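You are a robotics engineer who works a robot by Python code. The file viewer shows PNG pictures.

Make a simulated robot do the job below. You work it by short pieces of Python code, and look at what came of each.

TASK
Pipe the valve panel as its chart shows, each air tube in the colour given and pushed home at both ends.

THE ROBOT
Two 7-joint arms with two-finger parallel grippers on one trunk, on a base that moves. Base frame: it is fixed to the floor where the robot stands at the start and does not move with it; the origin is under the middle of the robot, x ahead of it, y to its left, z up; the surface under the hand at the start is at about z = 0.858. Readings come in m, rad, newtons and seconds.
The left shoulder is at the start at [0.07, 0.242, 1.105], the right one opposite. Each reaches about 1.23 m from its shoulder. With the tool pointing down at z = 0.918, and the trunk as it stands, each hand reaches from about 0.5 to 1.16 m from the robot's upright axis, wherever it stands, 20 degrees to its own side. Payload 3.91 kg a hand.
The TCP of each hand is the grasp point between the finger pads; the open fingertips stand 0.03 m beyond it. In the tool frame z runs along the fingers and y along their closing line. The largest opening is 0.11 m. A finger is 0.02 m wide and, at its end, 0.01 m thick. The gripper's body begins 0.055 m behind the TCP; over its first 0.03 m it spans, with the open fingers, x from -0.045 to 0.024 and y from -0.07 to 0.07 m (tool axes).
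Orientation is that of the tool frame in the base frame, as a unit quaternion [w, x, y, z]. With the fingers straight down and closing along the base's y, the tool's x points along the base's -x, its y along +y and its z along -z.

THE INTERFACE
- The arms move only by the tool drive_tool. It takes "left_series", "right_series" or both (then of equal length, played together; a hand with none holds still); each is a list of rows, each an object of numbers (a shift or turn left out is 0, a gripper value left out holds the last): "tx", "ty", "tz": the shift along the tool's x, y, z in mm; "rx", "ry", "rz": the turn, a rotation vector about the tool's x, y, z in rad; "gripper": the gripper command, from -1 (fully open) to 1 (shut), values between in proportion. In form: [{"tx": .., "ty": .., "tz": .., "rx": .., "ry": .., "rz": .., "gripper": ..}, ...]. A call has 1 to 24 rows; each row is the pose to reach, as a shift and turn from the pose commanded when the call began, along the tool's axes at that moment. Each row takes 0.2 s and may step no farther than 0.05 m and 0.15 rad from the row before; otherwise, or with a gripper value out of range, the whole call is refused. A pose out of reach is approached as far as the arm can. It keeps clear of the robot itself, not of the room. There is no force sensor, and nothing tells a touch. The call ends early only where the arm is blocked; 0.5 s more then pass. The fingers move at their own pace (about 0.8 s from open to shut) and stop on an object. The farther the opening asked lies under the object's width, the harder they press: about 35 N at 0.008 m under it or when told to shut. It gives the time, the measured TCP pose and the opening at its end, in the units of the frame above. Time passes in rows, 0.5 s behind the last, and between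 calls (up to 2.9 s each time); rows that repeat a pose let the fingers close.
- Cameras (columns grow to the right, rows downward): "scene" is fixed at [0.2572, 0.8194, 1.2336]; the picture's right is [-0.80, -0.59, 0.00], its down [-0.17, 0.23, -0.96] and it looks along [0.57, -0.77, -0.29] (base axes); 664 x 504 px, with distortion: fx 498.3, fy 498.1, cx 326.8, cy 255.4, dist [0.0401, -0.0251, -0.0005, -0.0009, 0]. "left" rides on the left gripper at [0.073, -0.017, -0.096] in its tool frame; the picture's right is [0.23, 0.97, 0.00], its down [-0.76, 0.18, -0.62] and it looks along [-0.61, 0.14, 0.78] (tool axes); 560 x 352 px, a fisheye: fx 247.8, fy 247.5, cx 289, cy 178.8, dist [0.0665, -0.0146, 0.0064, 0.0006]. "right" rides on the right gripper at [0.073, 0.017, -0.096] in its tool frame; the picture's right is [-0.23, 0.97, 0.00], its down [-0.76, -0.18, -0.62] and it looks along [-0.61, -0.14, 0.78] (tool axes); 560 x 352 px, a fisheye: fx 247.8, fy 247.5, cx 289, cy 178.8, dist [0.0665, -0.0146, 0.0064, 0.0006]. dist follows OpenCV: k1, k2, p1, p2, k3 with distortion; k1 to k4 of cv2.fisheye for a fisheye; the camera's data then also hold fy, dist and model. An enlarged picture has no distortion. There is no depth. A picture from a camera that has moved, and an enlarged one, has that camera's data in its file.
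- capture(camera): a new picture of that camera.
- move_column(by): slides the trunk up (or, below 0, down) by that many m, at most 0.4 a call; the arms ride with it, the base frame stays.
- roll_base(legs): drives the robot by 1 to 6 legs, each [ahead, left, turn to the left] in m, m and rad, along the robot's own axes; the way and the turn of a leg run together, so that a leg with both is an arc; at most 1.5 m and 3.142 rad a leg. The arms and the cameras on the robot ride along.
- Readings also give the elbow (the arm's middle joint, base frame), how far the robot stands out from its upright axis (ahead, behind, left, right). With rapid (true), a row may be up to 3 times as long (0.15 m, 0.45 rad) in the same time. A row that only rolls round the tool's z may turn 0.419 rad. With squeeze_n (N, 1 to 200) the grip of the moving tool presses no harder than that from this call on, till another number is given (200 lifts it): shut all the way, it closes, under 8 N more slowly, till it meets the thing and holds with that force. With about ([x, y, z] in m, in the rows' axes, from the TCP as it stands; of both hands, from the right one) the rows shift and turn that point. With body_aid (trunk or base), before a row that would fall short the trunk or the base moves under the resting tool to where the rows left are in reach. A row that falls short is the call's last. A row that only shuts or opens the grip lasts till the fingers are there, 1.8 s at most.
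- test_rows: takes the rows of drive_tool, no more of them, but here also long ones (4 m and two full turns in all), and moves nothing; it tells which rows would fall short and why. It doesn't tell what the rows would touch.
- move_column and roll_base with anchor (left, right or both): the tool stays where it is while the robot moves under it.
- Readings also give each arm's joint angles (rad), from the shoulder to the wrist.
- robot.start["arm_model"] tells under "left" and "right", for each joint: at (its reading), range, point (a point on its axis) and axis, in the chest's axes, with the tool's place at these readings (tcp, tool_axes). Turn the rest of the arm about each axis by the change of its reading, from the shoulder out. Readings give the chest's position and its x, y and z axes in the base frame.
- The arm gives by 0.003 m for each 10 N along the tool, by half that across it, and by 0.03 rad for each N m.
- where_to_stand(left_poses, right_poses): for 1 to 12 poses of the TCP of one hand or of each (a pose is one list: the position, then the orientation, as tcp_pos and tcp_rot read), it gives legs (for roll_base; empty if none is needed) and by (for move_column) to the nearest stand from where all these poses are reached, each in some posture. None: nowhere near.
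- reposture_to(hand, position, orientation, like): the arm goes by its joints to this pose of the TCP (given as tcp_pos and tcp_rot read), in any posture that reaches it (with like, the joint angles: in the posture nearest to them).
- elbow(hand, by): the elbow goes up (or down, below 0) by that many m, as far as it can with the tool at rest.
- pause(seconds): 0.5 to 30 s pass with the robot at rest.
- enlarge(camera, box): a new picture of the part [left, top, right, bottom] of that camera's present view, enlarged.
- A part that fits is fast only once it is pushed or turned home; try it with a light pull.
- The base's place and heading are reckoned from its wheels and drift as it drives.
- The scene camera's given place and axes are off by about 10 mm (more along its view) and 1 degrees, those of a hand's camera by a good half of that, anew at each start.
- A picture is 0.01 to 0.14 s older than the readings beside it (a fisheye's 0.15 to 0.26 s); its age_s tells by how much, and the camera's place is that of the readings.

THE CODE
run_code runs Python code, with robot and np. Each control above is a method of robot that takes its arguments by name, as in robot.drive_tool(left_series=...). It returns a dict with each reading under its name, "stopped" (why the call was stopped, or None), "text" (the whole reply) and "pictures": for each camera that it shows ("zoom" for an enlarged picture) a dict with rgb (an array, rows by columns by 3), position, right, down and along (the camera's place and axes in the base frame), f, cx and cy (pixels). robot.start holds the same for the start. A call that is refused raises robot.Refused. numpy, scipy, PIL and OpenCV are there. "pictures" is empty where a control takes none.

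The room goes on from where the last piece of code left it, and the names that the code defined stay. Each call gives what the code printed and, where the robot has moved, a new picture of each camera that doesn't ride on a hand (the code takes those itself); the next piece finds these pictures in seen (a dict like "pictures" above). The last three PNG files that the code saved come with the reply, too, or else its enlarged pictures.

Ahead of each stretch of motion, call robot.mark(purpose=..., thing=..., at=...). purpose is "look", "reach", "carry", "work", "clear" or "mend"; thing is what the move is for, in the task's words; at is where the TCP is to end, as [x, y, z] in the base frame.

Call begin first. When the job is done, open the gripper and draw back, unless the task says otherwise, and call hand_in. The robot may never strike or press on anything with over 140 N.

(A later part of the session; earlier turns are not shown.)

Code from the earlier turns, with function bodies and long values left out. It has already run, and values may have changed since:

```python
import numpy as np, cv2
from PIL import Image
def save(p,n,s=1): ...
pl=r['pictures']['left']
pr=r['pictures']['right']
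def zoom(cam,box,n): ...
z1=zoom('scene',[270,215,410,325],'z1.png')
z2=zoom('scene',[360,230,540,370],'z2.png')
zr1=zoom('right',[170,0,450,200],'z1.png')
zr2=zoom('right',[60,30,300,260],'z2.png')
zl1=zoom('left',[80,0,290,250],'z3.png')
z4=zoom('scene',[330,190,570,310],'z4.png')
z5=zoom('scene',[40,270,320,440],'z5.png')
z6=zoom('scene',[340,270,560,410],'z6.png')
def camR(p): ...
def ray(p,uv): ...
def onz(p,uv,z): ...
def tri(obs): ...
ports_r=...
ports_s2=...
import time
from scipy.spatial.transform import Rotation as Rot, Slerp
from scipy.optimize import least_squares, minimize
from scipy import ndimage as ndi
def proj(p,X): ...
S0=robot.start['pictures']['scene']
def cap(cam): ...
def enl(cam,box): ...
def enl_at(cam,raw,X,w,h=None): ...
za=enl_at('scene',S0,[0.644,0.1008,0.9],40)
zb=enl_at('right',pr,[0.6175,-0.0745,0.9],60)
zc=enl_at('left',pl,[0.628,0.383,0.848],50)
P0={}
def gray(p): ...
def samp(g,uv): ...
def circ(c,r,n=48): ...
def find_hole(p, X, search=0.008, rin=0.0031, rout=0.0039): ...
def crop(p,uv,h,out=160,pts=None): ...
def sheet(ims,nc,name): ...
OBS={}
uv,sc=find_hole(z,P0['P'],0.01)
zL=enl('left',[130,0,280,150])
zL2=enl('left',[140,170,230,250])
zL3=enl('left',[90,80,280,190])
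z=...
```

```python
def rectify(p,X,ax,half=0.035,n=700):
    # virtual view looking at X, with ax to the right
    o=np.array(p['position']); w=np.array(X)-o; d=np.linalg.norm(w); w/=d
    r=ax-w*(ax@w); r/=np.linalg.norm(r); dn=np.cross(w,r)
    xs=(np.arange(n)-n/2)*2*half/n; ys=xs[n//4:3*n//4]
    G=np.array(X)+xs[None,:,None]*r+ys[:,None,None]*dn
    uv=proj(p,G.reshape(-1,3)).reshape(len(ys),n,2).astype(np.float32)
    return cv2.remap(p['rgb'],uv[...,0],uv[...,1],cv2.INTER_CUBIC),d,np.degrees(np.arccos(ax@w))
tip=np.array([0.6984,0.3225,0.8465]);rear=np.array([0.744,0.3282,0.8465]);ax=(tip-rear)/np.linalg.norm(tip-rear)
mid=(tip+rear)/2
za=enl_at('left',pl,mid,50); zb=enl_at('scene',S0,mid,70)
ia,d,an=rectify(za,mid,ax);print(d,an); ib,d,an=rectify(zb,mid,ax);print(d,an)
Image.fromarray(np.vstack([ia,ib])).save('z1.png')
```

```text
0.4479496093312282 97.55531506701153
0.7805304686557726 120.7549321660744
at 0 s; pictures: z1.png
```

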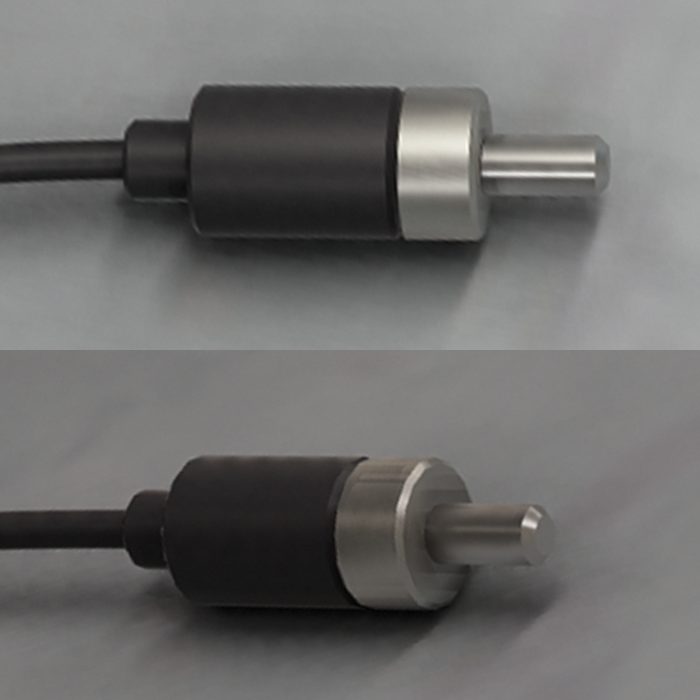

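```python
def unit(v): v=np.array(v,float); return v/np.linalg.norm(v)
# segments: (s0,s1,r) s measured back from the tip
SEG=[(0.001,0.012,0.003),(0.0127,0.0395,0.0075),(0.040,0.0465,0.00375)]
def seg_hit(o,Pts,tip,a,s0,s1,r,eps=1e-4):
    # does the segment from Pts to o pass through the cylinder?
    d=o-Pts; d/=np.linalg.norm(d,axis=1,keepdims=True)
    q=Pts-tip; s=-(q@a); ds=-(d@a)
    qp=q-np.outer(q@a,a); dp=d-np.outer(d@a,a)
    A=(dp*dp).sum(1)+1e-12;B=(qp*dp).sum(1);C=(qp*qp).sum(1)-(r-eps)**2
    D=B*B-A*C; ok=D>0; sq=np.sqrt(np.maximum(D,0))
    t0=(-B-sq)/A;t1=(-B+sq)/A
    ds=np.where(np.abs(ds)<1e-9,1e-9,ds)
    u0=(s0+eps-s)/ds;u1=(s1-eps-s)/ds
    lo=np.maximum(np.maximum(t0,np.minimum(u0,u1)),1e-4);hi=np.minimum(t1,np.maximum(u0,u1))
    return ok&(hi>lo)
def plug_edges(o,tip,a,smax=0.05,smin=-1,step=0.0007):
    """3D edge points with tangents, for camera at o"""
    v=o-tip; e1=v-a*(v@a); dist=np.linalg.norm(e1); e1/=dist; e2=np.cross(a,e1)
    Pt=[];Tg=[]
    for s0,s1,r in SEG:
        c=r/dist; sn=np.sqrt(1-c*c)
        for sg in (-1,1):
            for s in np.arange(s0+0.0004,s1,step):
                Pt.append(tip-a*s+r*(c*e1+sg*sn*e2));Tg.append(a)
    facing=v@a>0
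    for s,r,mode in [(0.0,0.0022,'f'),(0.012,0.0069,'f'),(0.020,0.0075,'m'),(0.040,0.0069,'b'),(0.047,0.0033,'b')]:
        fa=(o-(tip-a*s))@a>0
        for ph in np.arange(0,2*np.pi,step/r):
            cs,sn=np.cos(ph),np.sin(ph)
            if abs(cs)<0.35: continue
            if mode=='m' and cs<0: continue
            if mode=='f' and ((fa and cs>0) or (not fa and cs<0)): continue
            if mode=='b' and ((fa and cs<0) or (not fa and cs>0)): continue
            if s==0.047 and abs(sn)<0.7: continue
            Pt.append(tip-a*s+r*(cs*e1+sn*e2));Tg.append(-sn*e1+cs*e2)
    Pt=np.array(Pt);Tg=np.array(Tg)
    vis=np.ones(len(Pt),bool)
    for s0,s1,r in SEG: vis&=~seg_hit(o,Pt,tip,a,s0,s1,r,3e-4)
    s=-(Pt-tip)@a
    vis&=(s<=smax)&(s>=smin)
    return Pt[vis],Tg[vis]
def grads(p,sig):
    key=('g',round(sig,2))
    if key not in p:
        lab=cv2.cvtColor(p['rgb'],cv2.COLOR_RGB2LAB).astype(np.float32)
        b=cv2.GaussianBlur(lab,(0,0),sig)
        p[key]=np.concatenate([cv2.Sobel(b,cv2.CV_32F,1,0)/8*sig,cv2.Sobel(b,cv2.CV_32F,0,1)/8*sig],2)
    return p[key]
def sampN(G,uv):
    sh=uv.shape[:-1]; u=uv.reshape(-1,2)
    H,W=G.shape[:2]
    ins=(u[:,0]>=0)&(u[:,0]<W-1)&(u[:,1]>=0)&(u[:,1]<H-1)
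    x=np.clip(u[:,0],0,W-1.001);y=np.clip(u[:,1],0,H-1.001);x0=x.astype(int);y0=y.astype(int);fx=(x-x0)[:,None];fy=(y-y0)[:,None]
    o=G[y0,x0]*(1-fx)*(1-fy)+G[y0,x0+1]*fx*(1-fy)+G[y0+1,x0]*(1-fx)*fy+G[y0+1,x0+1]*fx*fy
    return (o*ins[:,None]).reshape(sh+(G.shape[2],))
def edge_val(G,uv,t,sat=4.):
    g=sampN(G,uv); gx,gy=g[...,:3],g[...,3:]
    gn=np.linalg.norm(-gx*t[...,1:2]+gy*t[...,0:1],axis=-1); gt=np.linalg.norm(gx*t[...,0:1]+gy*t[...,1:2],axis=-1)
    v=np.clip(gn-0.7*gt,0,None)
    return v/(v+sat)
def proj_t(p,Pt,Tg):
    uv=proj(p,Pt); t=proj(p,Pt+1e-4*Tg)-uv; t/=np.linalg.norm(t,axis=1,keepdims=True)+1e-12
    return uv,t
def pxmm(p,X):
    w=unit(X-p['position']); e=unit(np.cross(w,[0.1,0.2,1])); e2=np.cross(w,e); c=proj(p,X)[0]
    return min(np.linalg.norm(proj(p,X+1e-3*e)[0]-c),np.linalg.norm(proj(p,X+1e-3*e2)[0]-c))
def fit_plug(views,tip,a,basis,rotb,search=0.0,rsearch=0.0,sigs=(0.5,0.25,0.12),occl=None,prior=None,smax=0.05,nseed=3):
    """views: pictures; basis: allowed shift directions; rotb: allowed rotation axes (about the plug's middle)"""
    tip=np.array(tip,float);a=unit(a);B=np.array(basis,float).reshape(-1,3);RB=np.array(rotb,float).reshape(-1,3)
    def mk(tip,a):
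        E=[]
        for p in views:
            Pt,Tg=plug_edges(np.array(p['position']),tip,a,smax)
            if occl is not None:
                m=occl(p,Pt); Pt,Tg=Pt[m],Tg[m]
            E.append((Pt,Tg))
        return E
    def apply(x,tip,a):
        R=Rot.from_rotvec(x[len(B):]@RB/25.).as_matrix() if len(RB) else np.eye(3)
        c=tip-0.02*a; return R,c,x[:len(B)]@B*1e-3
    def run(tip,a,sigs):
      for sg in sigs:
        E=mk(tip,a); Gs=[grads(p,max(0.8,round(sg*pxmm(p,tip),1))) for p in views]
        def f(x):
            R,c,d=apply(x,tip,a); s=0
            for p,G,(Pt,Tg) in zip(views,Gs,E):
                if len(Pt)==0: continue
                uv,t=proj_t(p,(Pt-c)@R.T+c+d,Tg@R.T); s+=edge_val(G,uv,t).mean()
            s/=len(views)
            if prior is not None: s-=prior(R@(tip-c)+c+d,R@a)
            return -s
        n=len(B)+len(RB)
        r=minimize(f,np.zeros(n),method='Nelder-Mead',options=dict(initial_simplex=np.vstack([np.zeros(n),np.eye(n)*sg*2]),xatol=.01,fatol=1e-4))
        R,c,d=apply(r.x,tip,a); tip=R@(tip-c)+c+d; a=R@a
      return tip,a,-r.fun
    seeds=[(tip,a)]
    if search>0:
        cand=[]
        xs=np.arange(-search,search+1e-9,0.0006)
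        D=np.stack(np.meshgrid(*[xs]*min(2,len(B))),-1).reshape(-1,min(2,len(B)))@B[:2]
        for an in (np.arange(-rsearch,rsearch+1e-9,0.06) if rsearch>0 else [0]):
            R=Rot.from_rotvec(RB[0]*an).as_matrix() if len(RB) else np.eye(3); c=tip-0.02*a; t2=R@(tip-c)+c;a2=R@a
            sc=np.zeros(len(D))
            for p,(Pt,Tg) in zip(views,mk(t2,a2)):
                Pt,Tg=Pt[::2],Tg[::2]
                G=grads(p,max(0.8,round(0.4*pxmm(p,tip),1))); uv,t=proj_t(p,Pt,Tg)
                UV=proj(p,(Pt[None]+D[:,None]).reshape(-1,3)).reshape(len(D),-1,2)
                sc+=edge_val(G,UV,t[None]).mean(1)
            i=sc.argmax(); cand.append((sc[i],t2+D[i],a2))
        cand.sort(key=lambda c:-c[0]); seeds=[c[1:] for c in cand[:nseed]]
    return max([run(t,a,sigs) for t,a in seeds],key=lambda r:r[2])
def show_plug(p,tip,a,out=330,h=0.032,extra=None,cs=0.022,smax=0.05):
    Pt,Tg=plug_edges(np.array(p['position']),tip,a,smax,step=0.0014); c=tip-cs*a
    pts=proj(p,Pt)
    if extra is not None: pts=np.vstack([pts,proj(p,extra)])
    return crop(p,proj(p,c)[0],pxmm(p,c)*h*1e3*1.1,out,pts)
EX,EY,EZ=np.eye(3)
ZP=0.847
def g2(p,a,b,z=ZP,s=1): 
    t,r=onz(p,np.array([a,b])/s,z); return t,unit(t-r)
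PL={'k1n':g2(zl1,(392,17),(386,95)),'k2n':g2(zl1,(319,145),(329,204)),'k3n':g2(zl1,(416,200),(406,248)),'rR':g2(zl1,(172,290),(219,304)),'rL':g2(zl1,(487,393),(452,383)),
 'k1f':g2(zL2,(266,316),(280,232),s=1.2),'k2f':g2(zL2,(537,495),(503,421),s=1.2),'k3f':g2(zL2,(342,506),(355,435),s=1.2),
 'b1n':g2(zr2,(107,85),(141,143)),'yn':g2(zr2,(183,141),(213,190)),'b2n':g2(zr2,(315,157),(330,204)),
 'yf':g2(zr2,(377,471),(367,451)),'b2f':g2(zr2,(424,476),(420,459)),'b3R':g2(zr2,(186,398),(217,394)),'b3L':g2(zr2,(523,373),(488,375)),'k4R':g2(zr2,(219,423),(252,421)),'k4L':g2(zr2,(541,407),(510,408)),'b0R':g2(zr1,(75,81),(133,77))}
for k,(t,a) in PL.items(): print(k,t,a)
```

```text
k1n [0.604  0.3829 0.847 ] [-0.9959  0.09    0.    ]
k2n [0.6974 0.3219 0.847 ] [-0.995  -0.0998  0.    ]
k3n [0.7207 0.4066 0.847 ] [-0.9861  0.1664  0.    ]
rR [0.8669 0.1536 0.847 ] [-0.1173 -0.9931  0.    ]
rL [0.9225 0.5084 0.847 ] [0.1098 0.994  0.    ]
k1f [1.118  0.3002 0.847 ] [ 0.9837 -0.1796  0.    ]
k2f [1.2058 0.4042 0.847 ] [0.952  0.3062 0.    ]
k3f [1.2326 0.3226 0.847 ] [ 0.9885 -0.151   0.    ]
b1n [ 0.4779 -0.5095  0.847 ] [-0.9785  0.2062  0.    ]
yn [ 0.5327 -0.4761  0.847 ] [-0.9942  0.1074  0.    ]
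b2n [ 0.5763 -0.3534  0.847 ] [-0.9716  0.2365  0.    ]
yf [ 1.0755 -0.55    0.847 ] [ 0.9821 -0.1884  0.    ]
b2f [ 1.1103 -0.469   0.847 ] [ 0.9616 -0.2745  0.    ]
b3R [ 0.8332 -0.7557  0.847 ] [-0.0711 -0.9975  0.    ]
b3L [ 0.9058 -0.2166  0.847 ] [0.1549 0.9879 0.    ]
k4R [ 0.8944 -0.7468  0.847 ] [-0.1449 -0.9895  0.    ]
k4L [ 0.9815 -0.2063  0.847 ] [0.1828 0.9832 0.    ]
b0R [ 0.4834 -0.2249  0.847 ] [-0.1805 -0.9836  0.    ]
at 0 s; pictures: none, as the robot has not moved
```

```python
t0=time.time()
FIT={};ims=[]
for k,(t,a) in PL.items():
    cam,raw=('left',pl) if k[0]=='r' or k[:2] in('k1','k2','k3') else ('right',pr)
    if k=='k1n': z=enl('left',[150,0,270,120]) 
    elif k=='b0R': z=zr1
    else: z=enl_at(cam,raw,t-0.022*a,60)
    if k=='k1n': z=zl1
    tt,aa,sc=fit_plug([z],t,a,[EX,EY],[EZ],search=0.006,rsearch=0.12)
    FIT[cam,k]=(z,tt,aa,sc); im=show_plug(z,tt,aa,200); cv2.putText(im,'%s %.2f'%(k,sc),(2,12),0,0.45,(0,255,0)); ims.append(im)
sheet(ims,6,'z1.png'); print(time.time()-t0)
```

```text
41.85978674888611
at 0 s; pictures: z1.png
```

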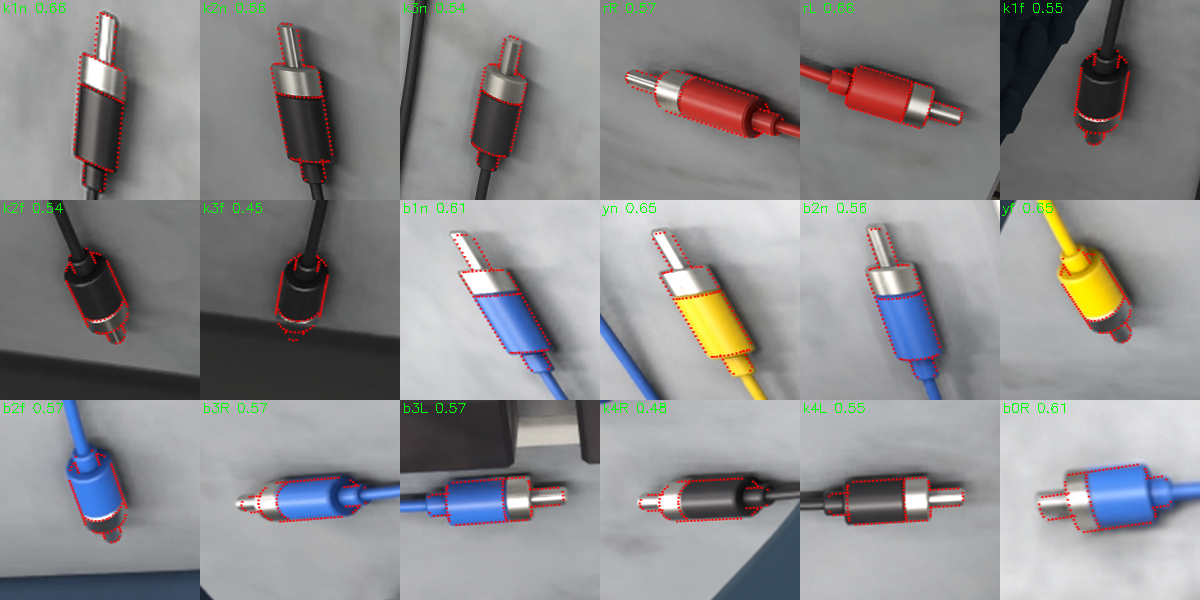

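```python
DL={'scene':np.zeros(6),'left':np.zeros(6),'right':np.zeros(6)}  # shift(m), rotvec in camera axes
def cor(p,cam,d=None):
    d=DL[cam] if d is None else d
    raw=p.get('raw',p)
    R=camR(raw); U,_,Vt=np.linalg.svd(R); R=U@Vt
    q=dict(p); q['raw']={k:raw[k] for k in('position','right','down','along')}
    q['position']=np.array(raw['position'])+R@d[:3]; R2=R@Rot.from_rotvec(d[3:]).as_matrix()
    q['right'],q['down'],q['along']=R2.T; q['cam']=cam
    return q
BO=[] # (cam, shot id, o, R, unit ray in camera axes, name, sigma rad)
def add_obs(cam,shot,p,uv,name,sig):
    raw=p.get('raw',p); R=camR(raw); U,_,Vt=np.linalg.svd(R); R=U@Vt
    d=ray(p,uv)[0]@camR(p)
    BO.append((cam,shot,np.array(raw['position']),R,unit(d),name,sig))
for (cam,k),(z,uv,sc) in OBS.items():
    if (cam,k)==('left','P'): continue
    add_obs(cam,cam+'0',z,uv,k,1.2e-4 if cam=='scene' else 3e-4)
PTS=dict(P0)
BULK=list('CDEFGHJKL');VAL=['CLA','CLB','SHA','SHB','LA','LB','RA','RB','CR']
def BA(verbose=True,sp=0.0004,sr=0.001):
    names=sorted({o[5] for o in BO}); shots=sorted({o[1] for o in BO if o[0]!='scene'})
    ni={n:i for i,n in enumerate(names)}; si={s:i for i,s in enumerate(shots)}; cams=['scene','left','right']
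    ci=np.array([cams.index(o[0]) for o in BO]); O=np.array([o[2] for o in BO]);Rs=np.array([o[3] for o in BO]);Dv=np.array([o[4] for o in BO])
    pi=np.array([ni[o[5]] for o in BO]); sg=np.array([o[6] for o in BO]); sh=np.array([si.get(o[1],len(shots)) for o in BO])
    E1=np.cross(Dv,[0,1,0.01]);E1/=np.linalg.norm(E1,axis=1,keepdims=True);E2=np.cross(Dv,E1)
    groups=[([ni[n] for n in BULK if n in ni],5e-5),([ni[n] for n in VAL if n in ni],5e-5),([ni[n] for n in names if n.startswith('pl_')],5e-4)]
    x0=np.r_[np.concatenate([DL[c] for c in cams]),np.concatenate([PTS[n] for n in names]),np.zeros(6*len(shots))]
    def un(x): return x[:18].reshape(3,6),x[18:18+3*len(names)].reshape(-1,3),np.vstack([x[18+3*len(names):].reshape(-1,6),np.zeros(6)])
    def res(x):
        D,P,S=un(x); d=D[ci]+S[sh]
        c=np.einsum('nji,nj->ni',Rs,P[pi]-O)-d[:,:3]
        c=Rot.from_rotvec(-d[:,3:]).apply(c); c/=np.linalg.norm(c,axis=1,keepdims=True)
        r=np.r_[(c*E1).sum(1)/sg,(c*E2).sum(1)/sg]
        r=np.sign(r)*np.sqrt(2*4*(np.sqrt(1+r*r/4)-1))
        pr_=[D[0,:3]/[.006,.006,.012],D[0,3:]/0.012,(D[1:,:3]/0.004).ravel(),(D[1:,3:]/0.007).ravel(),(S[:-1,:3]/sp).ravel(),(S[:-1,3:]/sr).ravel()]
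        for g,s in groups:
            if g: pr_.append((P[g,2]-P[g,2].mean())/s)
        return np.concatenate([r]+pr_)
    r=least_squares(res,x0,x_scale=1e-3)
    D,P,S=un(r.x)
    for c,d in zip(cams,D): DL[c]=d.copy()
    for n,p in zip(names,P): PTS[n]=p.copy()
    C=np.linalg.pinv(r.jac.T@r.jac); sd=np.sqrt(np.diag(C))
    n=len(BO); e=np.hypot(r.fun[:n],r.fun[n:2*n])
    if verbose:
        print('cost',2*r.cost,'n',2*n,'worst',[(BO[i][1],BO[i][5],round(e[i],1)) for i in np.argsort(-e)[:6]])
        for i,c in enumerate(cams): print(c,DL[c]*1e3,'+-',np.round(sd[6*i:6*i+6]*1e3,1))
    return dict(zip(shots,S)),dict(zip(names,sd[18:18+3*len(names)].reshape(-1,3)))
S_,sd_=BA()
for k in P0: print(k,PTS[k],sd_[k])
```

```text
cost 15.12171954573766 n 80 worst [('scene0', 'E', np.float64(0.7)), ('scene0', 'L', np.float64(0.6)), ('scene0', 'K', np.float64(0.6)), ('scene0', 'LA', np.float64(0.6)), ('scene0', 'SHB', np.float64(0.5)), ('right0', 'L', np.float64(0.5))]
scene [  2.4229 -10.1513 -23.1316  -7.1963   3.1147   7.375 ] +- [4.6 3.8 8.7 1.7 4.5 2. ]
left [-0.6361 -0.3075 -1.0276  0.8216 -2.0716  0.1114] +- [3.9 4.  3.6 6.9 6.1 7. ]
right [ 1.0386 -1.8961  5.7371  6.8657  0.5071  3.1828] +- [3.9 3.6 3.5 3.5 3.4 3.8]
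C [0.6407 0.0977 0.9023] [0.0036 0.0036 0.0043]
D [0.6334 0.0544 0.9023] [0.0036 0.0036 0.0043]
E [0.626  0.0112 0.9023] [0.0036 0.0037 0.0043]
F [ 0.6186 -0.032   0.9023] [0.0036 0.0038 0.0043]
G [ 0.6112 -0.0753  0.9023] [0.0037 0.0039 0.0043]
H [ 0.6039 -0.1185  0.9023] [0.0037 0.0041 0.0043]
J [ 0.5965 -0.1617  0.9023] [0.0038 0.0043 0.0043]
K [ 0.5891 -0.2048  0.9023] [0.0039 0.0046 0.0043]
L [ 0.5817 -0.248   0.9023] [0.0039 0.0049 0.0043]
CLA [ 0.7738 -0.044   0.9026] [0.004  0.004  0.0044]
SHA [ 0.7634 -0.1043  0.9026] [0.004  0.0042 0.0044]
SHB [ 0.8097 -0.1122  0.9026] [0.0042 0.0043 0.0044]
LA [ 0.7531 -0.1646  0.9026] [0.0041 0.0045 0.0044]
LB [ 0.7994 -0.1725  0.9026] [0.0043 0.0046 0.0044]
RA [ 0.7428 -0.2248  0.9026] [0.0041 0.0049 0.0044]
RB [ 0.7891 -0.2327  0.9026] [0.0043 0.005  0.0044]
CR [ 0.7325 -0.2851  0.9026] [0.0042 0.0053 0.0044]
P [0.7995 0.0158 0.9026] [0.004  0.0039 0.0044]
CLB [ 0.8201 -0.0519  0.9026] [0.0042 0.0041 0.0044]
FO [0.8192 0.0674 0.8956] [0.0098 0.0141 0.0088]
at 0 s; pictures: none, as the robot has not moved
```

```python
t0=time.time()
ims=[]
SC=cor(S0,'scene')
man={'k1n':(z5,(637,405),(577,369)),'k2n':(z5,(583,305),(522,285)),'k3n':(z5,(457,352),(412,322)),'rR':(z5,(563,152),(516,169)),'rL':(z5,(108,319),(183,290)),
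 'k1f':(z5,(221,138),(249,155)),'k2f':(z5,(44,152),(91,159)),'k3f':(z5,(123,116),(149,130)),
 'b1n':(z4,(643,285),(591,273)),'yn':(z4,(574,283),(523,273)),'yf':(z4,(124,190),(160,196)),'b2f':(z4,(62,199),(96,208)),'b1f':(z4,(190,188),(226,194)),'b3R':(z4,(380,184),(355,192)),'k4R':(z4,(330,179),(303,187)),
 'b0R':(z6,(574,110),(536,131)),'b0L':(z6,(74,398),(146,358))}
for k,(zz,a_,b_) in man.items():
    t,a=g2(cor(zz,'scene'),a_,b_,0.851)
    z=cor(enl_at('scene',SC,t-0.022*a,70),'scene')
    tt,aa,sc=fit_plug([z],t,a,[EX,EY],[EZ],search=0.009,rsearch=0.12,nseed=2)
    FIT['scene',k]=(z,tt,aa,sc); im=show_plug(z,tt,aa,200); cv2.putText(im,'%s %.2f'%(k,sc),(2,12),0,0.45,(0,255,0)); ims.append(im)
sheet(ims,6,'z1.png'); print(time.time()-t0)
```

```text
40.43687105178833
at 0 s; pictures: z1.png
```

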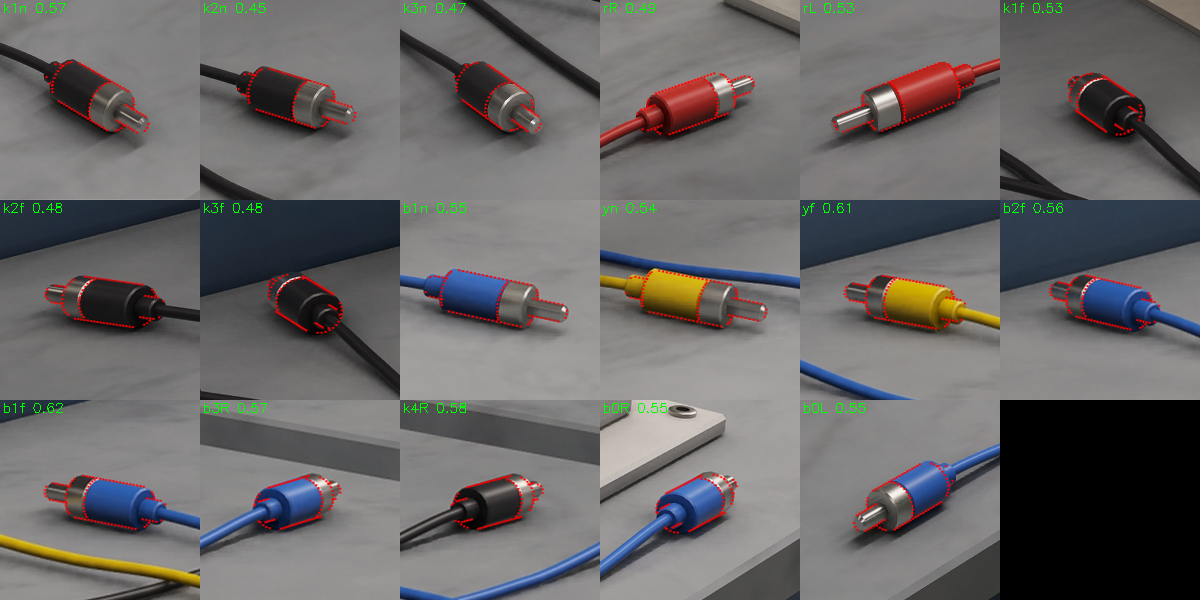

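```python
for (cam,k),(z,tt,aa,sc) in FIT.items():
    c=tt-0.022*aa
    add_obs(cam,cam+'0',z,proj(z,c)[0],'pl_'+k,3e-4 if cam=='scene' else (1.5e-3 if k in('k1n','b0R','k3f') else 7e-4))
    PTS['pl_'+k]=c
S_,sd_=BA()
for k in PTS: print(k,PTS[k],sd_[k])
```

```text
cost 39.95081070958338 n 150 worst [('left0', 'pl_rL', np.float64(1.1)), ('left0', 'pl_k3n', np.float64(1.0)), ('scene0', 'pl_k3n', np.float64(0.8)), ('scene0', 'pl_rL', np.float64(0.8)), ('scene0', 'E', np.float64(0.7)), ('scene0', 'L', np.float64(0.7))]
scene [  2.1921 -14.6955  -4.0015  -9.1541   5.871    6.3232] +- [3.5 3.1 5.9 0.8 3.7 1.3]
left [  5.7072  -3.7771  -5.8245  -7.5602 -10.0503   3.9679] +- [3.4 2.8 2.7 3.1 3.5 3.7]
right [-0.5032  0.8666 11.6742  9.7781 -1.251   4.9429] +- [3.8 3.  2.8 2.5 2.7 3.2]
C [0.6443 0.0918 0.9048] [0.0029 0.003  0.0038]
D [0.637  0.0492 0.9048] [0.003  0.0032 0.0038]
E [0.6296 0.0067 0.9048] [0.003  0.0033 0.0038]
F [ 0.6222 -0.0359  0.9048] [0.0031 0.0035 0.0038]
G [ 0.6148 -0.0785  0.9048] [0.0031 0.0037 0.0038]
H [ 0.6075 -0.1211  0.9048] [0.0032 0.004  0.0038]
J [ 0.6001 -0.1637  0.9048] [0.0033 0.0042 0.0038]
K [ 0.5928 -0.2062  0.9048] [0.0034 0.0045 0.0038]
L [ 0.5854 -0.2488  0.9048] [0.0035 0.0048 0.0038]
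CLA [ 0.7752 -0.0481  0.9046] [0.0035 0.0037 0.0038]
SHA [ 0.7648 -0.1076  0.9046] [0.0035 0.004  0.0038]
SHB [ 0.8104 -0.1154  0.9046] [0.0037 0.0041 0.0038]
LA [ 0.7545 -0.1669  0.9046] [0.0036 0.0043 0.0038]
LB [ 0.8001 -0.1748  0.9046] [0.0038 0.0044 0.0038]
RA [ 0.7442 -0.2263  0.9046] [0.0037 0.0047 0.0038]
RB [ 0.7897 -0.2342  0.9046] [0.0039 0.0048 0.0038]
CR [ 0.7339 -0.2857  0.9046] [0.0038 0.0051 0.0038]
P [0.8006 0.0107 0.9046] [0.0035 0.0034 0.0038]
CLB [ 0.8207 -0.056   0.9046] [0.0037 0.0038 0.0038]
FO [0.8097 0.0756 0.9041] [0.0036 0.0037 0.0039]
pl_k1n [0.62   0.3859 0.859 ] [0.0028 0.0031 0.0042]
pl_k2n [0.7103 0.3293 0.8591] [0.003  0.003  0.0042]
pl_k3n [0.7342 0.4067 0.8595] [0.0031 0.0032 0.0042]
pl_rR [0.8577 0.1804 0.8591] [0.0037 0.0032 0.0042]
pl_rL [0.9106 0.4868 0.8593] [0.0041 0.0037 0.0042]
pl_k1f [1.0837 0.3053 0.8595] [0.0053 0.0036 0.0042]
pl_k2f [1.1732 0.3965 0.8593] [0.0061 0.004  0.0042]
pl_k3f [1.1971 0.325  0.8592] [0.0063 0.0039 0.0042]
pl_b1n [ 0.5048 -0.4953  0.8594] [0.0042 0.0066 0.0041]
pl_yn [ 0.5565 -0.4609  0.8593] [0.004  0.0063 0.0041]
pl_b2n [ 0.5979 -0.3469  0.8593] [0.0037 0.0055 0.0042]
pl_yf [ 1.025  -0.5206  0.8593] [0.0058 0.0071 0.0042]
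pl_b2f [ 1.06   -0.4438  0.8594] [0.0059 0.0066 0.0042]
pl_b3R [ 0.8204 -0.6984  0.8593] [0.0053 0.0084 0.0042]
pl_b3L [ 0.8866 -0.2334  0.8593] [0.0044 0.0049 0.0042]
pl_k4R [ 0.879  -0.689   0.8592] [0.0055 0.0084 0.0042]
pl_k4L [ 0.957  -0.2229  0.8593] [0.0048 0.0049 0.0042]
pl_b0R [ 0.4939 -0.199   0.8592] [0.0034 0.0045 0.0041]
pl_b1f [ 0.9708 -0.5767  0.8593] [0.0058 0.0079 0.0042]
pl_b0L [0.575  0.2667 0.8593] [0.0028 0.0029 0.0042]
at 0 s; pictures: none, as the robot has not moved
```

```python
AM=robot.start['arm_model']
def rodr(a,t):
    K=np.array([[0,-a[2],a[1]],[a[2],0,-a[0]],[-a[1],a[0],0]]); return np.eye(3)+np.sin(t)*K+(1-np.cos(t))*K@K
ARM={h:dict(at=np.array(m['at']),rng=np.array(m['range']),pt=np.array(m['point']),ax=np.array([unit(a) for a in m['axis']]),tcp=np.array(m['tcp']),R=np.array(m['tool_axes']).T) for h,m in AM.items()}
CH=[np.array(robot.start['chest position']),np.array(robot.start['chest axes']).T]
def fk(h,q,dz=0,ch=None):
    m=ARM[h]; ch=CH if ch is None else ch; R=ch[1].copy(); t=ch[0]+[0,0,dz]; P=[];A=[]
    for i in range(7):
        P.append(R@m['pt'][i]+t);A.append(R@m['ax'][i])
        Ri=rodr(m['ax'][i],q[i]-m['at'][i]); t=t+R@(m['pt'][i]-Ri@m['pt'][i]); R=R@Ri
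    return R@m['tcp']+t,R@m['R'],np.array(P),np.array(A)
for h in ARM:
    p,R,P,A=fk(h,robot.start[h+'_joint angles']); print(p,robot.start[h+'_tcp_pos'],P[3],robot.start[h+'_elbow']); print(R)
# transposed?
for h in ARM:
    p,R,P,A=fk(h,robot.start[h+'_joint angles'],ch=[CH[0],CH[1].T]); print('T',p,P[3])
print(robot.test_rows(left_series=[dict(tx=10.)]))
```

```text
[0.7042 0.5066 1.1665] [0.7144, 0.5084, 1.1598] [0.2344 0.6821 1.3774] [0.2317, 0.6843, 1.3777]
[[-1.     -0.0002  0.0083]
 [-0.0001  1.      0.001 ]
 [-0.0083  0.001  -1.    ]]
[ 0.6199 -0.1257  1.208 ] [0.6294, -0.1228, 1.2014] [ 0.4908 -0.5704  1.2066] [0.4939, -0.5704, 1.2028]
[[-1.     -0.0002  0.0091]
 [-0.0003  1.      0.0002]
 [-0.0091  0.0002 -1.    ]]
T [0.703  0.5063 1.1801] [0.2298 0.6811 1.3836]
T [ 0.618  -0.126   1.2179] [ 0.489  -0.5707  1.2127]
{'stopped': None, 'text': 'every row is in reach', 'every row is in reach': '', 'pictures': {}}
at 0 s; pictures: scene
```

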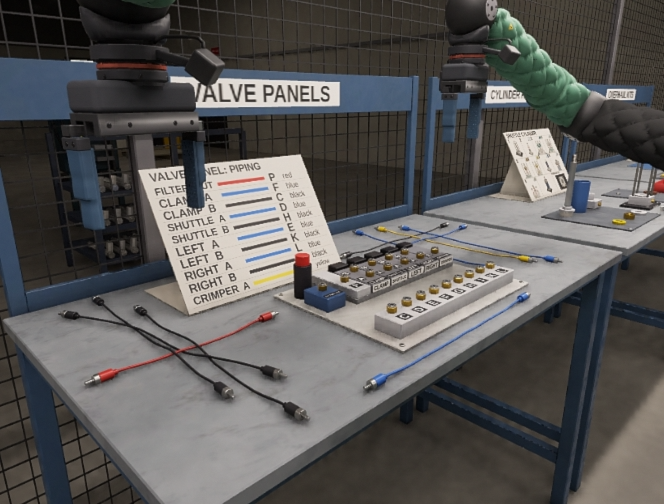

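```python
def R_pick(a,th):
    a=unit([a[0],a[1],0]); z=np.cos(th)*a-np.sin(th)*EZ; x=np.sin(th)*a+np.cos(th)*EZ; return np.c_[x,np.cross(z,x),z]
def R_ins(hd,th):
    hd=unit([hd[0],hd[1],0]); z=-np.cos(th)*EZ-np.sin(th)*hd; x=-np.sin(th)*EZ+np.cos(th)*hd; return np.c_[x,np.cross(z,x),z]
def ik(h,p,R,q0,dz=0,wn=0.0,it=60,qref=None):
    q=np.array(q0,float); lo,hi=ARM[h]['rng'].T
    for _ in range(it):
        pp,RR,P,A=fk(h,q,dz)
        e=np.r_[p-pp,0.3*Rot.from_matrix(R@RR.T).as_rotvec()]
        J=np.vstack([np.cross(A,pp-P).T,0.3*A.T])
        free=np.ones(7)
        for _2 in range(3):
            Jf=J*free; Ji=Jf.T@np.linalg.inv(Jf@Jf.T+1e-4*np.eye(6)); dq=Ji@e
            if wn:
                u=(q-(lo+hi)/2)/((hi-lo)/2); dq+=(np.diag(free)-Ji@Jf)@(-wn*u**7)
            bad=((q+dq<lo)|(q+dq>hi))&(free>0)
            if not bad.any(): break
            free[bad]=0
        dq*=min(1,0.3/(np.abs(dq).max()+1e-12)); q=np.clip(q+dq,lo,hi)
        if np.abs(dq).max()<1e-4: break
    pp,RR,P,A=fk(h,q,dz)
    err=np.linalg.norm(np.r_[p-pp,0.3*Rot.from_matrix(R@RR.T).as_rotvec()])
    return q,err,P[3],np.minimum(q-lo,hi-q).min()
TH=np.radians(42)
PX=unit(PTS['CLB']-PTS['CLA']);PY=unit(PTS['C']-PTS['L']);PY[2]=0;PX=np.cross(PY,EZ);print(PX,PY)
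def pdir(k):
    for c in('left','right','scene'):
        if (c,k) in FIT: return FIT[c,k][2]
def tcp_for(tip,R,tipT=None):
    if tipT is None: tipT=0.044*np.array([np.sin(TH),0,np.cos(TH)])-0.0215*np.array([np.cos(TH),0,-np.sin(TH)])
    return tip-R@tipT
poses={'left':{},'right':{}}
for h,ks in (('left',['rR','rL','k1n','k2n','k3n','b0L']),('right',['b0R','b1n','yn','b2n','b3R','k4R','b3L','k4L','b2f'])):
    for k in ks:
        a=pdir(k);R=R_pick(a,TH); poses[h][k]=(tcp_for(PTS['pl_'+k]+0.022*a,R),R)
for k in ['C','G','L']: R=R_ins(-PX,TH); poses['left'][k]=(tcp_for(PTS[k],R),R)
R=R_ins(PY,TH); poses['left']['FO']=(tcp_for(PTS['FO'],R),R)
for k in ['P','SHB','CR']: R=R_ins(-PY,TH); poses['right'][k]=(tcp_for(PTS[k],R),R)
rng=np.random.default_rng(0)
t0=time.time()
for dz in (0,0.2):
  print('dz',dz)
  for h in poses:
    for k,(p,R) in poses[h].items():
        sols=[]
        for s in range(10):
            q0=np.array(robot.start['right_joint angles'])*1.0
            q0[:4]=[1.2,1.0,-1.0 if h=='right' else 1.0,1.8]; q0[4:]=rng.uniform(-2.5,2.5,3); q0[:3]+=rng.normal(0,.3,3)
            q,e,el,m=ik(h,p,R,q0,dz,wn=0.3)
            if e<2e-3: sols.append((m,q,el))
        out=[]
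        for sg in(1,-1):
            ss=[s for s in sols if s[1][5]*sg>0]
            if ss: m,q,el=max(ss,key=lambda s:s[0]); out.append('m%.2f q%s el%s'%(m,np.round(q,1),np.round(el,2)))
        print(h[0],k,' | '.join(out))
print(time.time()-t0)
```

```text
[ 0.9853 -0.1706  0.    ] [0.1706 0.9853 0.    ]
dz 0
l rR m0.62 q[ 1.1  0.7 -1.   1.5 -1.2  1.4 -1.1] el[0.45 0.59 0.93] | m0.62 q[ 1.1  0.7 -1.   1.5  2.  -1.4  2. ] el[0.45 0.58 0.93]
l rL m0.29 q[ 1.7  0.7 -2.   1.4 -2.1  1.7  2.2] el[0.49 0.58 1.16]
l k1n m0.09 q[ 1.8  0.9 -2.1  1.7 -1.   1.9 -2.5] el[0.41 0.66 1.17] | m0.10 q[ 1.8  0.9 -2.1  1.7  2.2 -1.9  0.6] el[0.41 0.66 1.17]
l k2n 
l k3n 
l b0L m0.20 q[ 2.   0.6 -2.3  2.3  1.4 -1.8 -0.2] el[0.5  0.52 1.29]
l C m0.11 q[ 1.6  0.8 -1.7  2.4 -2.3  1.4 -1.6] el[0.46 0.62 1.13] | m0.11 q[ 1.6  0.8 -1.6  2.4  0.8 -1.4  1.5] el[0.46 0.62 1.12]
l G m0.22 q[ 1.7  0.4 -1.8  2.3  0.9 -1.5  1.8] el[0.57 0.43 1.18]
l L m0.44 q[ 1.8  0.  -1.8  2.1  1.  -1.5  2. ] el[0.6  0.23 1.24]
l FO m0.85 q[ 1.5  0.8 -1.5  1.6 -1.   1.1  2.1] el[0.49 0.59 1.09] | m0.66 q[ 1.2  0.7 -1.1  1.6  1.9 -1.3 -0.9] el[0.49 0.56 0.98]
r b0R m0.09 q[ 2.   0.5 -2.2  2.3 -1.4  1.8 -2.9] el[ 0.54 -0.46  1.28]
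r b1n m0.05 q[ 1.7  1.3 -1.9  1.9 -1.   2.  -2.3] el[ 0.23 -0.76  1.12]
r yn m0.08 q[ 1.8  1.2 -2.   1.8 -1.   1.9 -2.4] el[ 0.3  -0.73  1.14]
r b2n m0.19 q[ 1.7  1.  -1.9  1.8 -0.9  1.8 -2.2] el[ 0.38 -0.69  1.13] | m0.19 q[ 1.7  1.  -1.9  1.8  2.3 -1.8  1. ] el[ 0.38 -0.69  1.13]
r b3R m0.30 q[ 0.9 -0.1  0.7  1.4  1.8  1.5  0.7] el[ 0.52 -0.21  0.8 ] | m0.24 q[ 1.7  1.  -1.9  1.4  0.9 -1.8 -1. ] el[ 0.38 -0.69  1.12]
r k4R m0.32 q[ 1.  -0.1  0.8  1.3  1.7  1.4  0.9] el[ 0.54 -0.22  0.84] | m0.26 q[ 1.6  0.9 -1.9  1.3  1.  -1.7 -1.1] el[ 0.43 -0.65  1.12]
r b3L m1.02 q[ 1.4  0.9 -1.5  1.5 -0.9  1.  -1.1] el[ 0.43 -0.64  1.06] | m0.86 q[ 1.2  0.9 -1.2  1.5  2.  -1.1  2.1] el[ 0.42 -0.63  0.97]
r k4L m0.96 q[ 1.4  0.8 -1.5  1.3 -0.9  1.  -1.2] el[ 0.48 -0.59  1.05] | m0.70 q[ 1.1  0.7 -0.9  1.3  1.8 -1.3  2.1] el[ 0.47 -0.56  0.92]
r b2f m0.57 q[ 1.5  0.9 -1.6  1.4 -2.3  0.9  1. ] el[ 0.45 -0.63  1.08] | m0.88 q[ 1.5  0.9 -1.6  1.4  0.8 -0.9 -2.1] el[ 0.45 -0.63  1.07]
r P m0.48 q[ 1.9  0.6 -2.1  1.8 -0.9  0.6  2.5] el[ 0.51 -0.53  1.25] | m0.73 q[ 1.3  0.7 -1.2  1.8  1.6 -1.1 -0.4] el[ 0.5  -0.54  0.98]
r SHB m0.58 q[ 1.8  0.9 -1.9  1.8 -1.   0.8  2.4] el[ 0.45 -0.63  1.17] | m0.74 q[ 1.1  0.8 -0.9  1.8  1.7 -1.3 -0.5] el[ 0.45 -0.6   0.94]
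r CR m0.61 q[ 1.   1.1 -0.8  1.9  1.8 -1.3 -0.7] el[ 0.31 -0.71  0.97]
dz 0.2
l rR m0.90 q[ 1.1  0.7 -1.4  1.3 -1.   1.1 -1.5] el[0.46 0.58 1.13] | m0.62 q[ 0.8  0.6 -0.8  1.3  1.7 -1.4  1.8] el[0.42 0.53 1.01]
l rL m0.27 q[ 0.6 -0.1  0.4  1.3  2.1  1.5  1.1] el[0.42 0.18 0.9 ] | m0.38 q[ 0.6  0.1  0.1  1.3 -0.8 -1.6 -2. ] el[0.41 0.28 0.88]
l k1n m0.22 q[ 1.4  0.9 -1.9  1.6 -1.2  1.8 -2.6] el[0.43 0.64 1.24]
l k2n m0.23 q[ 1.4  0.7 -1.9  1.3 -1.1  1.8 -2.5] el[0.49 0.58 1.22]
l k3n 
l b0L m0.17 q[-0.  -0.2 -0.1  2.1 -1.1 -1.8 -2.1] el[0.1  0.11 0.78]
l C m0.13 q[ 1.3  0.8 -1.8  2.3 -2.7  1.3 -1.6] el[0.46 0.61 1.19] | m0.21 q[ 0.4  0.6 -0.7  2.3  0.2 -1.6  0.8] el[0.27 0.51 0.88]
l G m0.32 q[ 0.9  0.4 -1.4  2.2  0.2 -1.7  1.3] el[0.46 0.44 0.99]
l L m0.36 q[ 1.6 -0.  -2.   2.  -2.4  1.4 -1. ] el[0.61 0.19 1.32] | m0.37 q[ 1.3  0.1 -1.8  2.   0.5 -1.6  1.8] el[0.59 0.25 1.15]
l FO m0.96 q[ 1.3  0.7 -1.6  1.6 -1.1  1.   2. ] el[0.49 0.57 1.19] | m0.79 q[ 1.   0.7 -1.1  1.6  1.8 -1.2 -1.1] el[0.46 0.55 1.08]
r b0R m0.17 q[ 1.6  0.4 -2.3  2.1 -1.7  1.7 -2.8] el[ 0.58 -0.43  1.31]
r b1n m0.26 q[ 1.3  1.2 -1.8  1.8 -1.2  1.7 -2.4] el[ 0.27 -0.74  1.24] | m0.27 q[ 1.3  1.2 -1.8  1.8  1.9 -1.7  0.7] el[ 0.27 -0.74  1.24]
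r yn m0.25 q[ 1.3  1.1 -1.8  1.7 -1.2  1.8 -2.5] el[ 0.34 -0.71  1.24] | m0.26 q[ 1.4  1.1 -1.9  1.7  2.  -1.8  0.7] el[ 0.34 -0.71  1.24]
r b2n m0.32 q[ 1.3  1.  -1.8  1.6 -1.1  1.7 -2.3] el[ 0.4  -0.66  1.22] | m0.32 q[ 1.3  1.  -1.8  1.6  2.  -1.7  0.9] el[ 0.4  -0.66  1.22]
r b3R m0.43 q[ 1.4  0.9 -1.9  1.3 -2.3  1.6  2.2] el[ 0.41 -0.66  1.23] | m0.49 q[ 0.6  0.1  0.5  1.3 -1.  -1.5 -2.1] el[ 0.41 -0.31  0.89]
r k4R m0.46 q[ 1.4  0.8 -1.9  1.1 -2.2  1.5  2.2] el[ 0.46 -0.61  1.23] | m0.40 q[ 1.3  0.8 -1.7  1.1  0.8 -1.6 -1. ] el[ 0.45 -0.61  1.2 ]
r b3L m1.05 q[ 1.1  0.8 -1.3  1.3 -1.1  1.  -1.3] el[ 0.42 -0.61  1.12] | m0.79 q[ 0.8  0.7 -0.8  1.3  1.7 -1.2  2. ] el[ 0.39 -0.56  1.01]
r k4L m0.97 q[ 1.1  0.7 -1.3  1.1 -1.1  1.  -1.3] el[ 0.47 -0.55  1.11] | m0.84 q[ 0.9  0.6 -1.   1.1  1.8 -1.2  1.9] el[ 0.46 -0.53  1.05]
r b2f m0.38 q[ 1.3  0.8 -1.7  1.2 -2.5  0.7  1.2] el[ 0.47 -0.59  1.2 ] | m0.98 q[ 1.2  0.8 -1.5  1.2  0.6 -0.7 -2. ] el[ 0.46 -0.59  1.16]
r P m0.49 q[ 1.6  0.6 -2.   1.7 -1.2  0.5  2.5] el[ 0.53 -0.52  1.3 ] | m0.82 q[ 0.9  0.6 -1.   1.7  1.4 -1.1 -0.5] el[ 0.44 -0.5   1.01]
r SHB m0.70 q[ 1.5  0.8 -1.8  1.7 -1.1  0.6  2.3] el[ 0.47 -0.61  1.25] | m0.82 q[ 0.8  0.7 -0.9  1.7  1.5 -1.2 -0.7] el[ 0.4  -0.57  1.02]
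r CR m0.70 q[ 1.2  1.1 -1.5  1.8 -1.2  0.8  2.1] el[ 0.32 -0.72  1.22] | m0.70 q[ 0.5  0.9 -0.5  1.8  1.6 -1.3 -0.9] el[ 0.27 -0.66  1.02]
11.05912733078003
at 0 s; pictures: none, as the robot has not moved
```

```python
def tipT(th,depth=0.006,s_c2=0.015):
    a=np.array([np.sin(th),0,np.cos(th)]);u=np.array([np.cos(th),0,-np.sin(th)])
    c1=np.array([-0.01,0,0.03]);c2=np.array([0.01,0,0.03])
    return a*(c2@a+s_c2)+u*(c1@u+depth)
THP=np.radians(50)
print(tipT(THP),tipT(np.radians(42),0.009))
def mkposes(THP,THI):
    poses={'left':{},'right':{}}
    for h,ks in (('left',['rR','k1n','k2n','k3n','b0L']),('right',['b0R','b1n','yn','b2n','b3R','k4R'])):
        for k in ks:
            a=pdir(k);R=R_pick(a,THP); poses[h][k]=(tcp_for(PTS['pl_'+k]+0.022*a,R,tipT(THP)),R)
    for k in ['C','G','L']: R=R_ins(-PX,THI); poses['left'][k]=(tcp_for(PTS[k],R,tipT(THI)),R)
    R=R_ins(PY,THI); poses['left']['FO']=(tcp_for(PTS['FO'],R,tipT(THI)),R)
    for k in ['P','SHB','CR']: R=R_ins(-PY,THI); poses['right'][k]=(tcp_for(PTS[k],R,tipT(THI)),R)
    return poses
poses=mkposes(THP,THP)
def family(h,p,R,dz,seed,n=14):
    sols=[]
    for s in range(n):
        q0=np.array(seed,float)+rng.normal(0,.45,7)
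        q,e,el,m=ik(h,p,R,q0,dz,wn=0.0,it=40)
        if e<2e-3 and q[5]<0 and el[2]>1.03 and (q[1]-1.57)*(seed[1]-1.57)>0:
            q2,e2,el2,m2=ik(h,p,R,q,dz,wn=0.15,it=40)
            sols.append((m,q,el))
            if e2<2e-3 and q2[5]<0 and el2[2]>1.03: sols.append((m2,q2,el2))
    return max(sols,key=lambda s:s[0]) if sols else None
for dz in (0.1,0.25,0.35):
  print('dz',dz)
  for h in poses:
    for k,(p,R) in poses[h].items():
        out=[]
        for seed in ([1.3,0.8,-1.8,1.7,1.3,-1.5,0.5],[-0.4,2.1,0.6,1.7,1.3,-1.5,0.5]):
            s=family(h,p,R,dz,seed)
            out.append('none' if s is None else 'm%.2f q%s el%s'%(s[0],np.round(s[1],1),np.round(s[2],2)))
        print(h[0],k,' | '.join(out))
```

```text
[0.0171 0.     0.0449] [0.0157 0.     0.0451]
dz 0.1
l rR m0.83 q[ 1.3  0.8 -1.4  1.4  2.  -1.2  1.9] el[0.47 0.59 1.09] | none
l k1n m0.34 q[ 1.8  0.9 -2.2  1.7  2.  -1.7  0.6] el[0.42 0.66 1.25] | m0.08 q[-1.1  2.5  0.4  1.7  2.3 -1.4  0.4] el[0.47 0.57 1.38]
l k2n m0.28 q[ 1.6  0.8 -1.9  1.5  2.1 -1.7  0.7] el[0.47 0.61 1.2 ] | none
l k3n m0.30 q[ 1.8  0.7 -2.3  1.4  2.1 -1.7  0.3] el[0.49 0.59 1.27] | none
l b0L m0.28 q[ 1.8  0.7 -2.2  2.2  1.3 -1.7 -0.2] el[0.51 0.55 1.29] | none
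l C m0.11 q[ 1.3  0.8 -1.6  2.4  0.4 -1.4  1.5] el[0.45 0.62 1.1 ] | m0.00 q[-1.1  2.6  0.8  2.4  0.4 -1.2  2.1] el[0.51 0.52 1.37]
l G m0.22 q[ 1.6  0.4 -1.9  2.3  0.5 -1.6  1.9] el[0.58 0.42 1.19] | none
l L m0.40 q[ 1.6  0.  -1.9  2.1  0.7 -1.6  2. ] el[0.61 0.21 1.23] | none
l FO m0.85 q[ 1.1  0.7 -1.2  1.6  2.  -1.2 -1.1] el[0.47 0.58 1.04] | none
r b0R m0.25 q[ 1.8  0.5 -2.2  2.3  1.6 -1.7  0.3] el[ 0.55 -0.49  1.29] | none
r b1n m0.33 q[ 1.8  1.3 -2.2  1.9  2.  -1.7  0.7] el[ 0.25 -0.75  1.23] | m0.31 q[-0.8  2.2  0.2  1.9  2.3 -1.3  0.5] el[ 0.33 -0.68  1.39]
r yn m0.32 q[ 1.7  1.2 -2.1  1.8  2.  -1.7  0.7] el[ 0.31 -0.73  1.23] | m0.20 q[-0.9  2.4  0.2  1.8  2.4 -1.3  0.4] el[ 0.41 -0.61  1.41]
r b2n m0.35 q[ 1.5  1.  -1.9  1.8  2.1 -1.7  0.9] el[ 0.38 -0.69  1.19] | m0.09 q[-1.1  2.4  0.4  1.8  2.4 -1.3  0.6] el[ 0.45 -0.59  1.38]
r b3R m0.46 q[ 1.7  1.  -2.1  1.4  1.1 -1.5 -1. ] el[ 0.39 -0.68  1.22] | m0.06 q[-1.1  2.5  0.2  1.4  1.6 -1.1 -0.9] el[ 0.47 -0.56  1.37]
r k4R m0.48 q[ 1.6  0.9 -2.1  1.2  1.2 -1.5 -1. ] el[ 0.44 -0.64  1.21] | none
r P m0.75 q[ 1.2  0.7 -1.3  1.8  1.7 -0.8 -0.5] el[ 0.48 -0.56  1.05] | none
r SHB m0.76 q[ 1.1  0.9 -1.2  1.7  1.8 -0.9 -0.7] el[ 0.42 -0.63  1.05] | none
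r CR m0.65 q[ 1.   1.2 -1.1  1.9  2.  -1.  -1. ] el[ 0.29 -0.73  1.09] | m0.03 q[-1.1  2.1  0.7  1.9  2.7 -0.6 -1.5] el[ 0.34 -0.7   1.3 ]
dz 0.25
l rR m0.89 q[ 1.1  0.7 -1.4  1.3  2.  -1.1  1.8] el[0.46 0.56 1.16] | none
l k1n m0.43 q[ 1.5  0.9 -2.1  1.6  1.9 -1.5  0.5] el[0.44 0.63 1.31] | none
l k2n m0.42 q[ 1.5  0.7 -2.1  1.4  2.1 -1.5  0.6] el[0.5  0.57 1.31] | none
l k3n m0.36 q[ 1.5  0.7 -2.2  1.3  2.  -1.6  0.3] el[0.51 0.56 1.32] | none
l b0L m0.25 q[ 1.4  0.7 -2.1  2.1  1.  -1.8 -0.2] el[0.51 0.56 1.28] | none
l C m0.25 q[ 1.2  0.8 -1.8  2.3  0.1 -1.3  1.6] el[0.44 0.6  1.19] | none
l G m0.35 q[ 1.2  0.4 -1.9  2.2  0.2 -1.5  1.8] el[0.55 0.43 1.18] | none
l L m0.42 q[ 1.4  0.  -2.   2.   0.4 -1.6  2. ] el[0.6  0.22 1.23] | none
l FO m0.91 q[ 1.   0.7 -1.2  1.5  2.  -1.1 -1.2] el[0.45 0.55 1.12] | none
r b0R m0.32 q[ 1.5  0.5 -2.2  2.1  1.3 -1.7  0.3] el[ 0.56 -0.47  1.31] | none
r b1n m0.46 q[ 1.3  1.2 -1.9  1.8  1.8 -1.6  0.7] el[ 0.28 -0.74  1.29] | m0.00 q[-1.2  2.4  0.1  1.8  2.5 -1.   0.3] el[ 0.47 -0.59  1.49]
r yn m0.47 q[ 1.5  1.1 -2.1  1.7  1.9 -1.5  0.6] el[ 0.35 -0.7   1.31] | none
r b2n m0.49 q[ 1.3  0.9 -1.9  1.7  1.9 -1.5  0.8] el[ 0.4  -0.66  1.27] | none
r b3R m0.59 q[ 1.4  0.9 -2.   1.2  1.  -1.4 -0.9] el[ 0.42 -0.65  1.28] | none
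r k4R m0.61 q[ 1.4  0.8 -1.9  1.   1.1 -1.4 -1. ] el[ 0.46 -0.6   1.27] | none
r P m0.87 q[ 1.   0.6 -1.3  1.6  1.6 -0.8 -0.7] el[ 0.45 -0.54  1.12] | none
r SHB m0.88 q[ 0.7  0.7 -0.8  1.6  1.6 -1.1 -0.9] el[ 0.37 -0.56  1.04] | none
r CR m0.77 q[ 0.5  0.9 -0.6  1.7  1.8 -1.1 -1.1] el[ 0.25 -0.67  1.07] | none
dz 0.35
l rR m0.92 q[ 1.   0.6 -1.4  1.1  1.9 -1.1  1.6] el[0.46 0.53 1.2 ] | none
l k1n m0.50 q[ 1.3  0.8 -2.   1.5  1.8 -1.5  0.5] el[0.45 0.61 1.34] | none
l k2n m0.51 q[ 1.3  0.7 -2.   1.2  2.  -1.5  0.6] el[0.5  0.54 1.33] | none
l k3n m0.42 q[ 1.3  0.6 -2.1  1.1  1.9 -1.6  0.3] el[0.51 0.54 1.33] | none
l b0L m0.35 q[ 1.3  0.6 -2.2  1.9  0.9 -1.7 -0.2] el[0.51 0.53 1.33] | none
l C m0.39 q[ 1.   0.8 -1.8  2.1 -0.  -1.2  1.6] el[0.41 0.59 1.22] | none
l G m0.49 q[ 1.   0.4 -1.8  2.  -0.  -1.4  1.7] el[0.49 0.44 1.17] | none
l L m0.46 q[ 1.1  0.1 -2.   1.8  0.2 -1.5  1.9] el[0.56 0.24 1.21] | none
l FO m0.94 q[ 0.9  0.6 -1.2  1.3  1.9 -1.1 -1.4] el[0.44 0.52 1.17] | none
r b0R m0.34 q[ 1.3  0.5 -2.2  2.   1.2 -1.7  0.2] el[ 0.55 -0.46  1.32] | none
r b1n m0.58 q[ 1.2  1.1 -2.   1.6  1.8 -1.4  0.6] el[ 0.32 -0.72  1.36] | none
r yn m0.55 q[ 1.2  1.  -2.   1.6  1.8 -1.5  0.6] el[ 0.37 -0.68  1.34] | none
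r b2n m0.58 q[ 1.3  0.9 -2.   1.5  1.9 -1.4  0.8] el[ 0.43 -0.63  1.33] | none
r b3R m0.66 q[ 1.2  0.8 -1.8  1.1  0.9 -1.3 -0.9] el[ 0.42 -0.62  1.3 ] | none
r k4R m0.69 q[ 1.2  0.7 -1.9  0.8  1.  -1.3 -1. ] el[ 0.48 -0.56  1.29] | none
r P m0.99 q[ 0.9  0.6 -1.3  1.5  1.6 -0.7 -0.8] el[ 0.44 -0.52  1.16] | none
r SHB m1.01 q[ 0.7  0.7 -1.   1.5  1.6 -0.9 -1. ] el[ 0.37 -0.56  1.13] | none
r CR m0.89 q[ 0.6  1.  -1.   1.6  1.9 -0.9 -1.3] el[ 0.28 -0.68  1.21] | none
at 0 s; pictures: none, as the robot has not moved
```

```python
SC=cor(S0,'scene'); ZT=0.852
print('table corners',onz(SC,[(4,319),(621,252),(415,214),(158,500),(230,470)],ZT))
print('chart base',onz(SC,[(191,316),(146,292)],ZT))
PLc=cor(pl,'left');PRc=cor(pr,'right')
print('chart bottom right',onz(PRc,[(611/2,369/2)],ZT),'left cam',onz(PLc,[(33/2,243/2)],ZT))
print('knob top',tri([(cor(z1,'scene'),(159,184)),(PLc,(80/2,260/2))]),tri([(cor(z1,'scene'),(159,184)),(PRc,(836/2,345/2))]))
# chart top corners: on plane through base line
c0=onz(SC,[(191,316)],ZT)[0];c1=onz(PRc,[(611/2,369/2)],ZT)[0];dv=unit(c1-c0);nv=np.cross(dv,EZ)
for uv,c in (((138,170),c0),((299,155),c1)):
    d=ray(SC,uv)[0];o=SC['position'];t=((c-o)@dv)/(d@dv);print('top',o+t*d)
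print('plate corners',onz(SC,[(274,295),(403,349),(529,283)],ZT+0.008))
print('solenoid',tri([(cor(z1,'scene'),(325,229)),(cor(zr1,'right'),(322,425))]))
print('table right/back edge',onz(PRc,[(35/2,125/2),(215/2,470/2),(500/2,502/2)],ZT))
```

```text
table corners [[ 1.2694  0.4686  0.852 ]
 [ 0.38   -0.6967  0.852 ]
 [ 1.0471 -0.8121  0.852 ]
 [ 0.6482  0.5792  0.852 ]
 [ 0.6197  0.5055  0.852 ]]
chart base [[0.9913 0.256  0.852 ]
 [1.1722 0.2292 0.852 ]]
chart bottom right [[ 0.9209 -0.1547  0.852 ]] left cam [[ 0.9227 -0.1572  0.852 ]]
knob top (array([0.8627, 0.072 , 0.9509]), array([0.0009, 0.0009])) (array([0.8661, 0.0651, 0.948 ]), array([0.0015, 0.0015]))
top [1.1491 0.229  1.117 ]
top [ 1.071  -0.1804  1.1168]
plate corners [[ 0.92    0.0968  0.86  ]
 [ 0.5886  0.152   0.86  ]
 [ 0.5078 -0.2852  0.86  ]]
solenoid (array([ 0.8591, -0.0543,  0.8961]), array([0.0015, 0.0015]))
table right/back edge [[ 0.4144 -0.7221  0.852 ]
 [ 0.9881 -0.8408  0.852 ]
 [ 1.1368 -0.3654  0.852 ]]
at 0 s; pictures: none, as the robot has not moved
```

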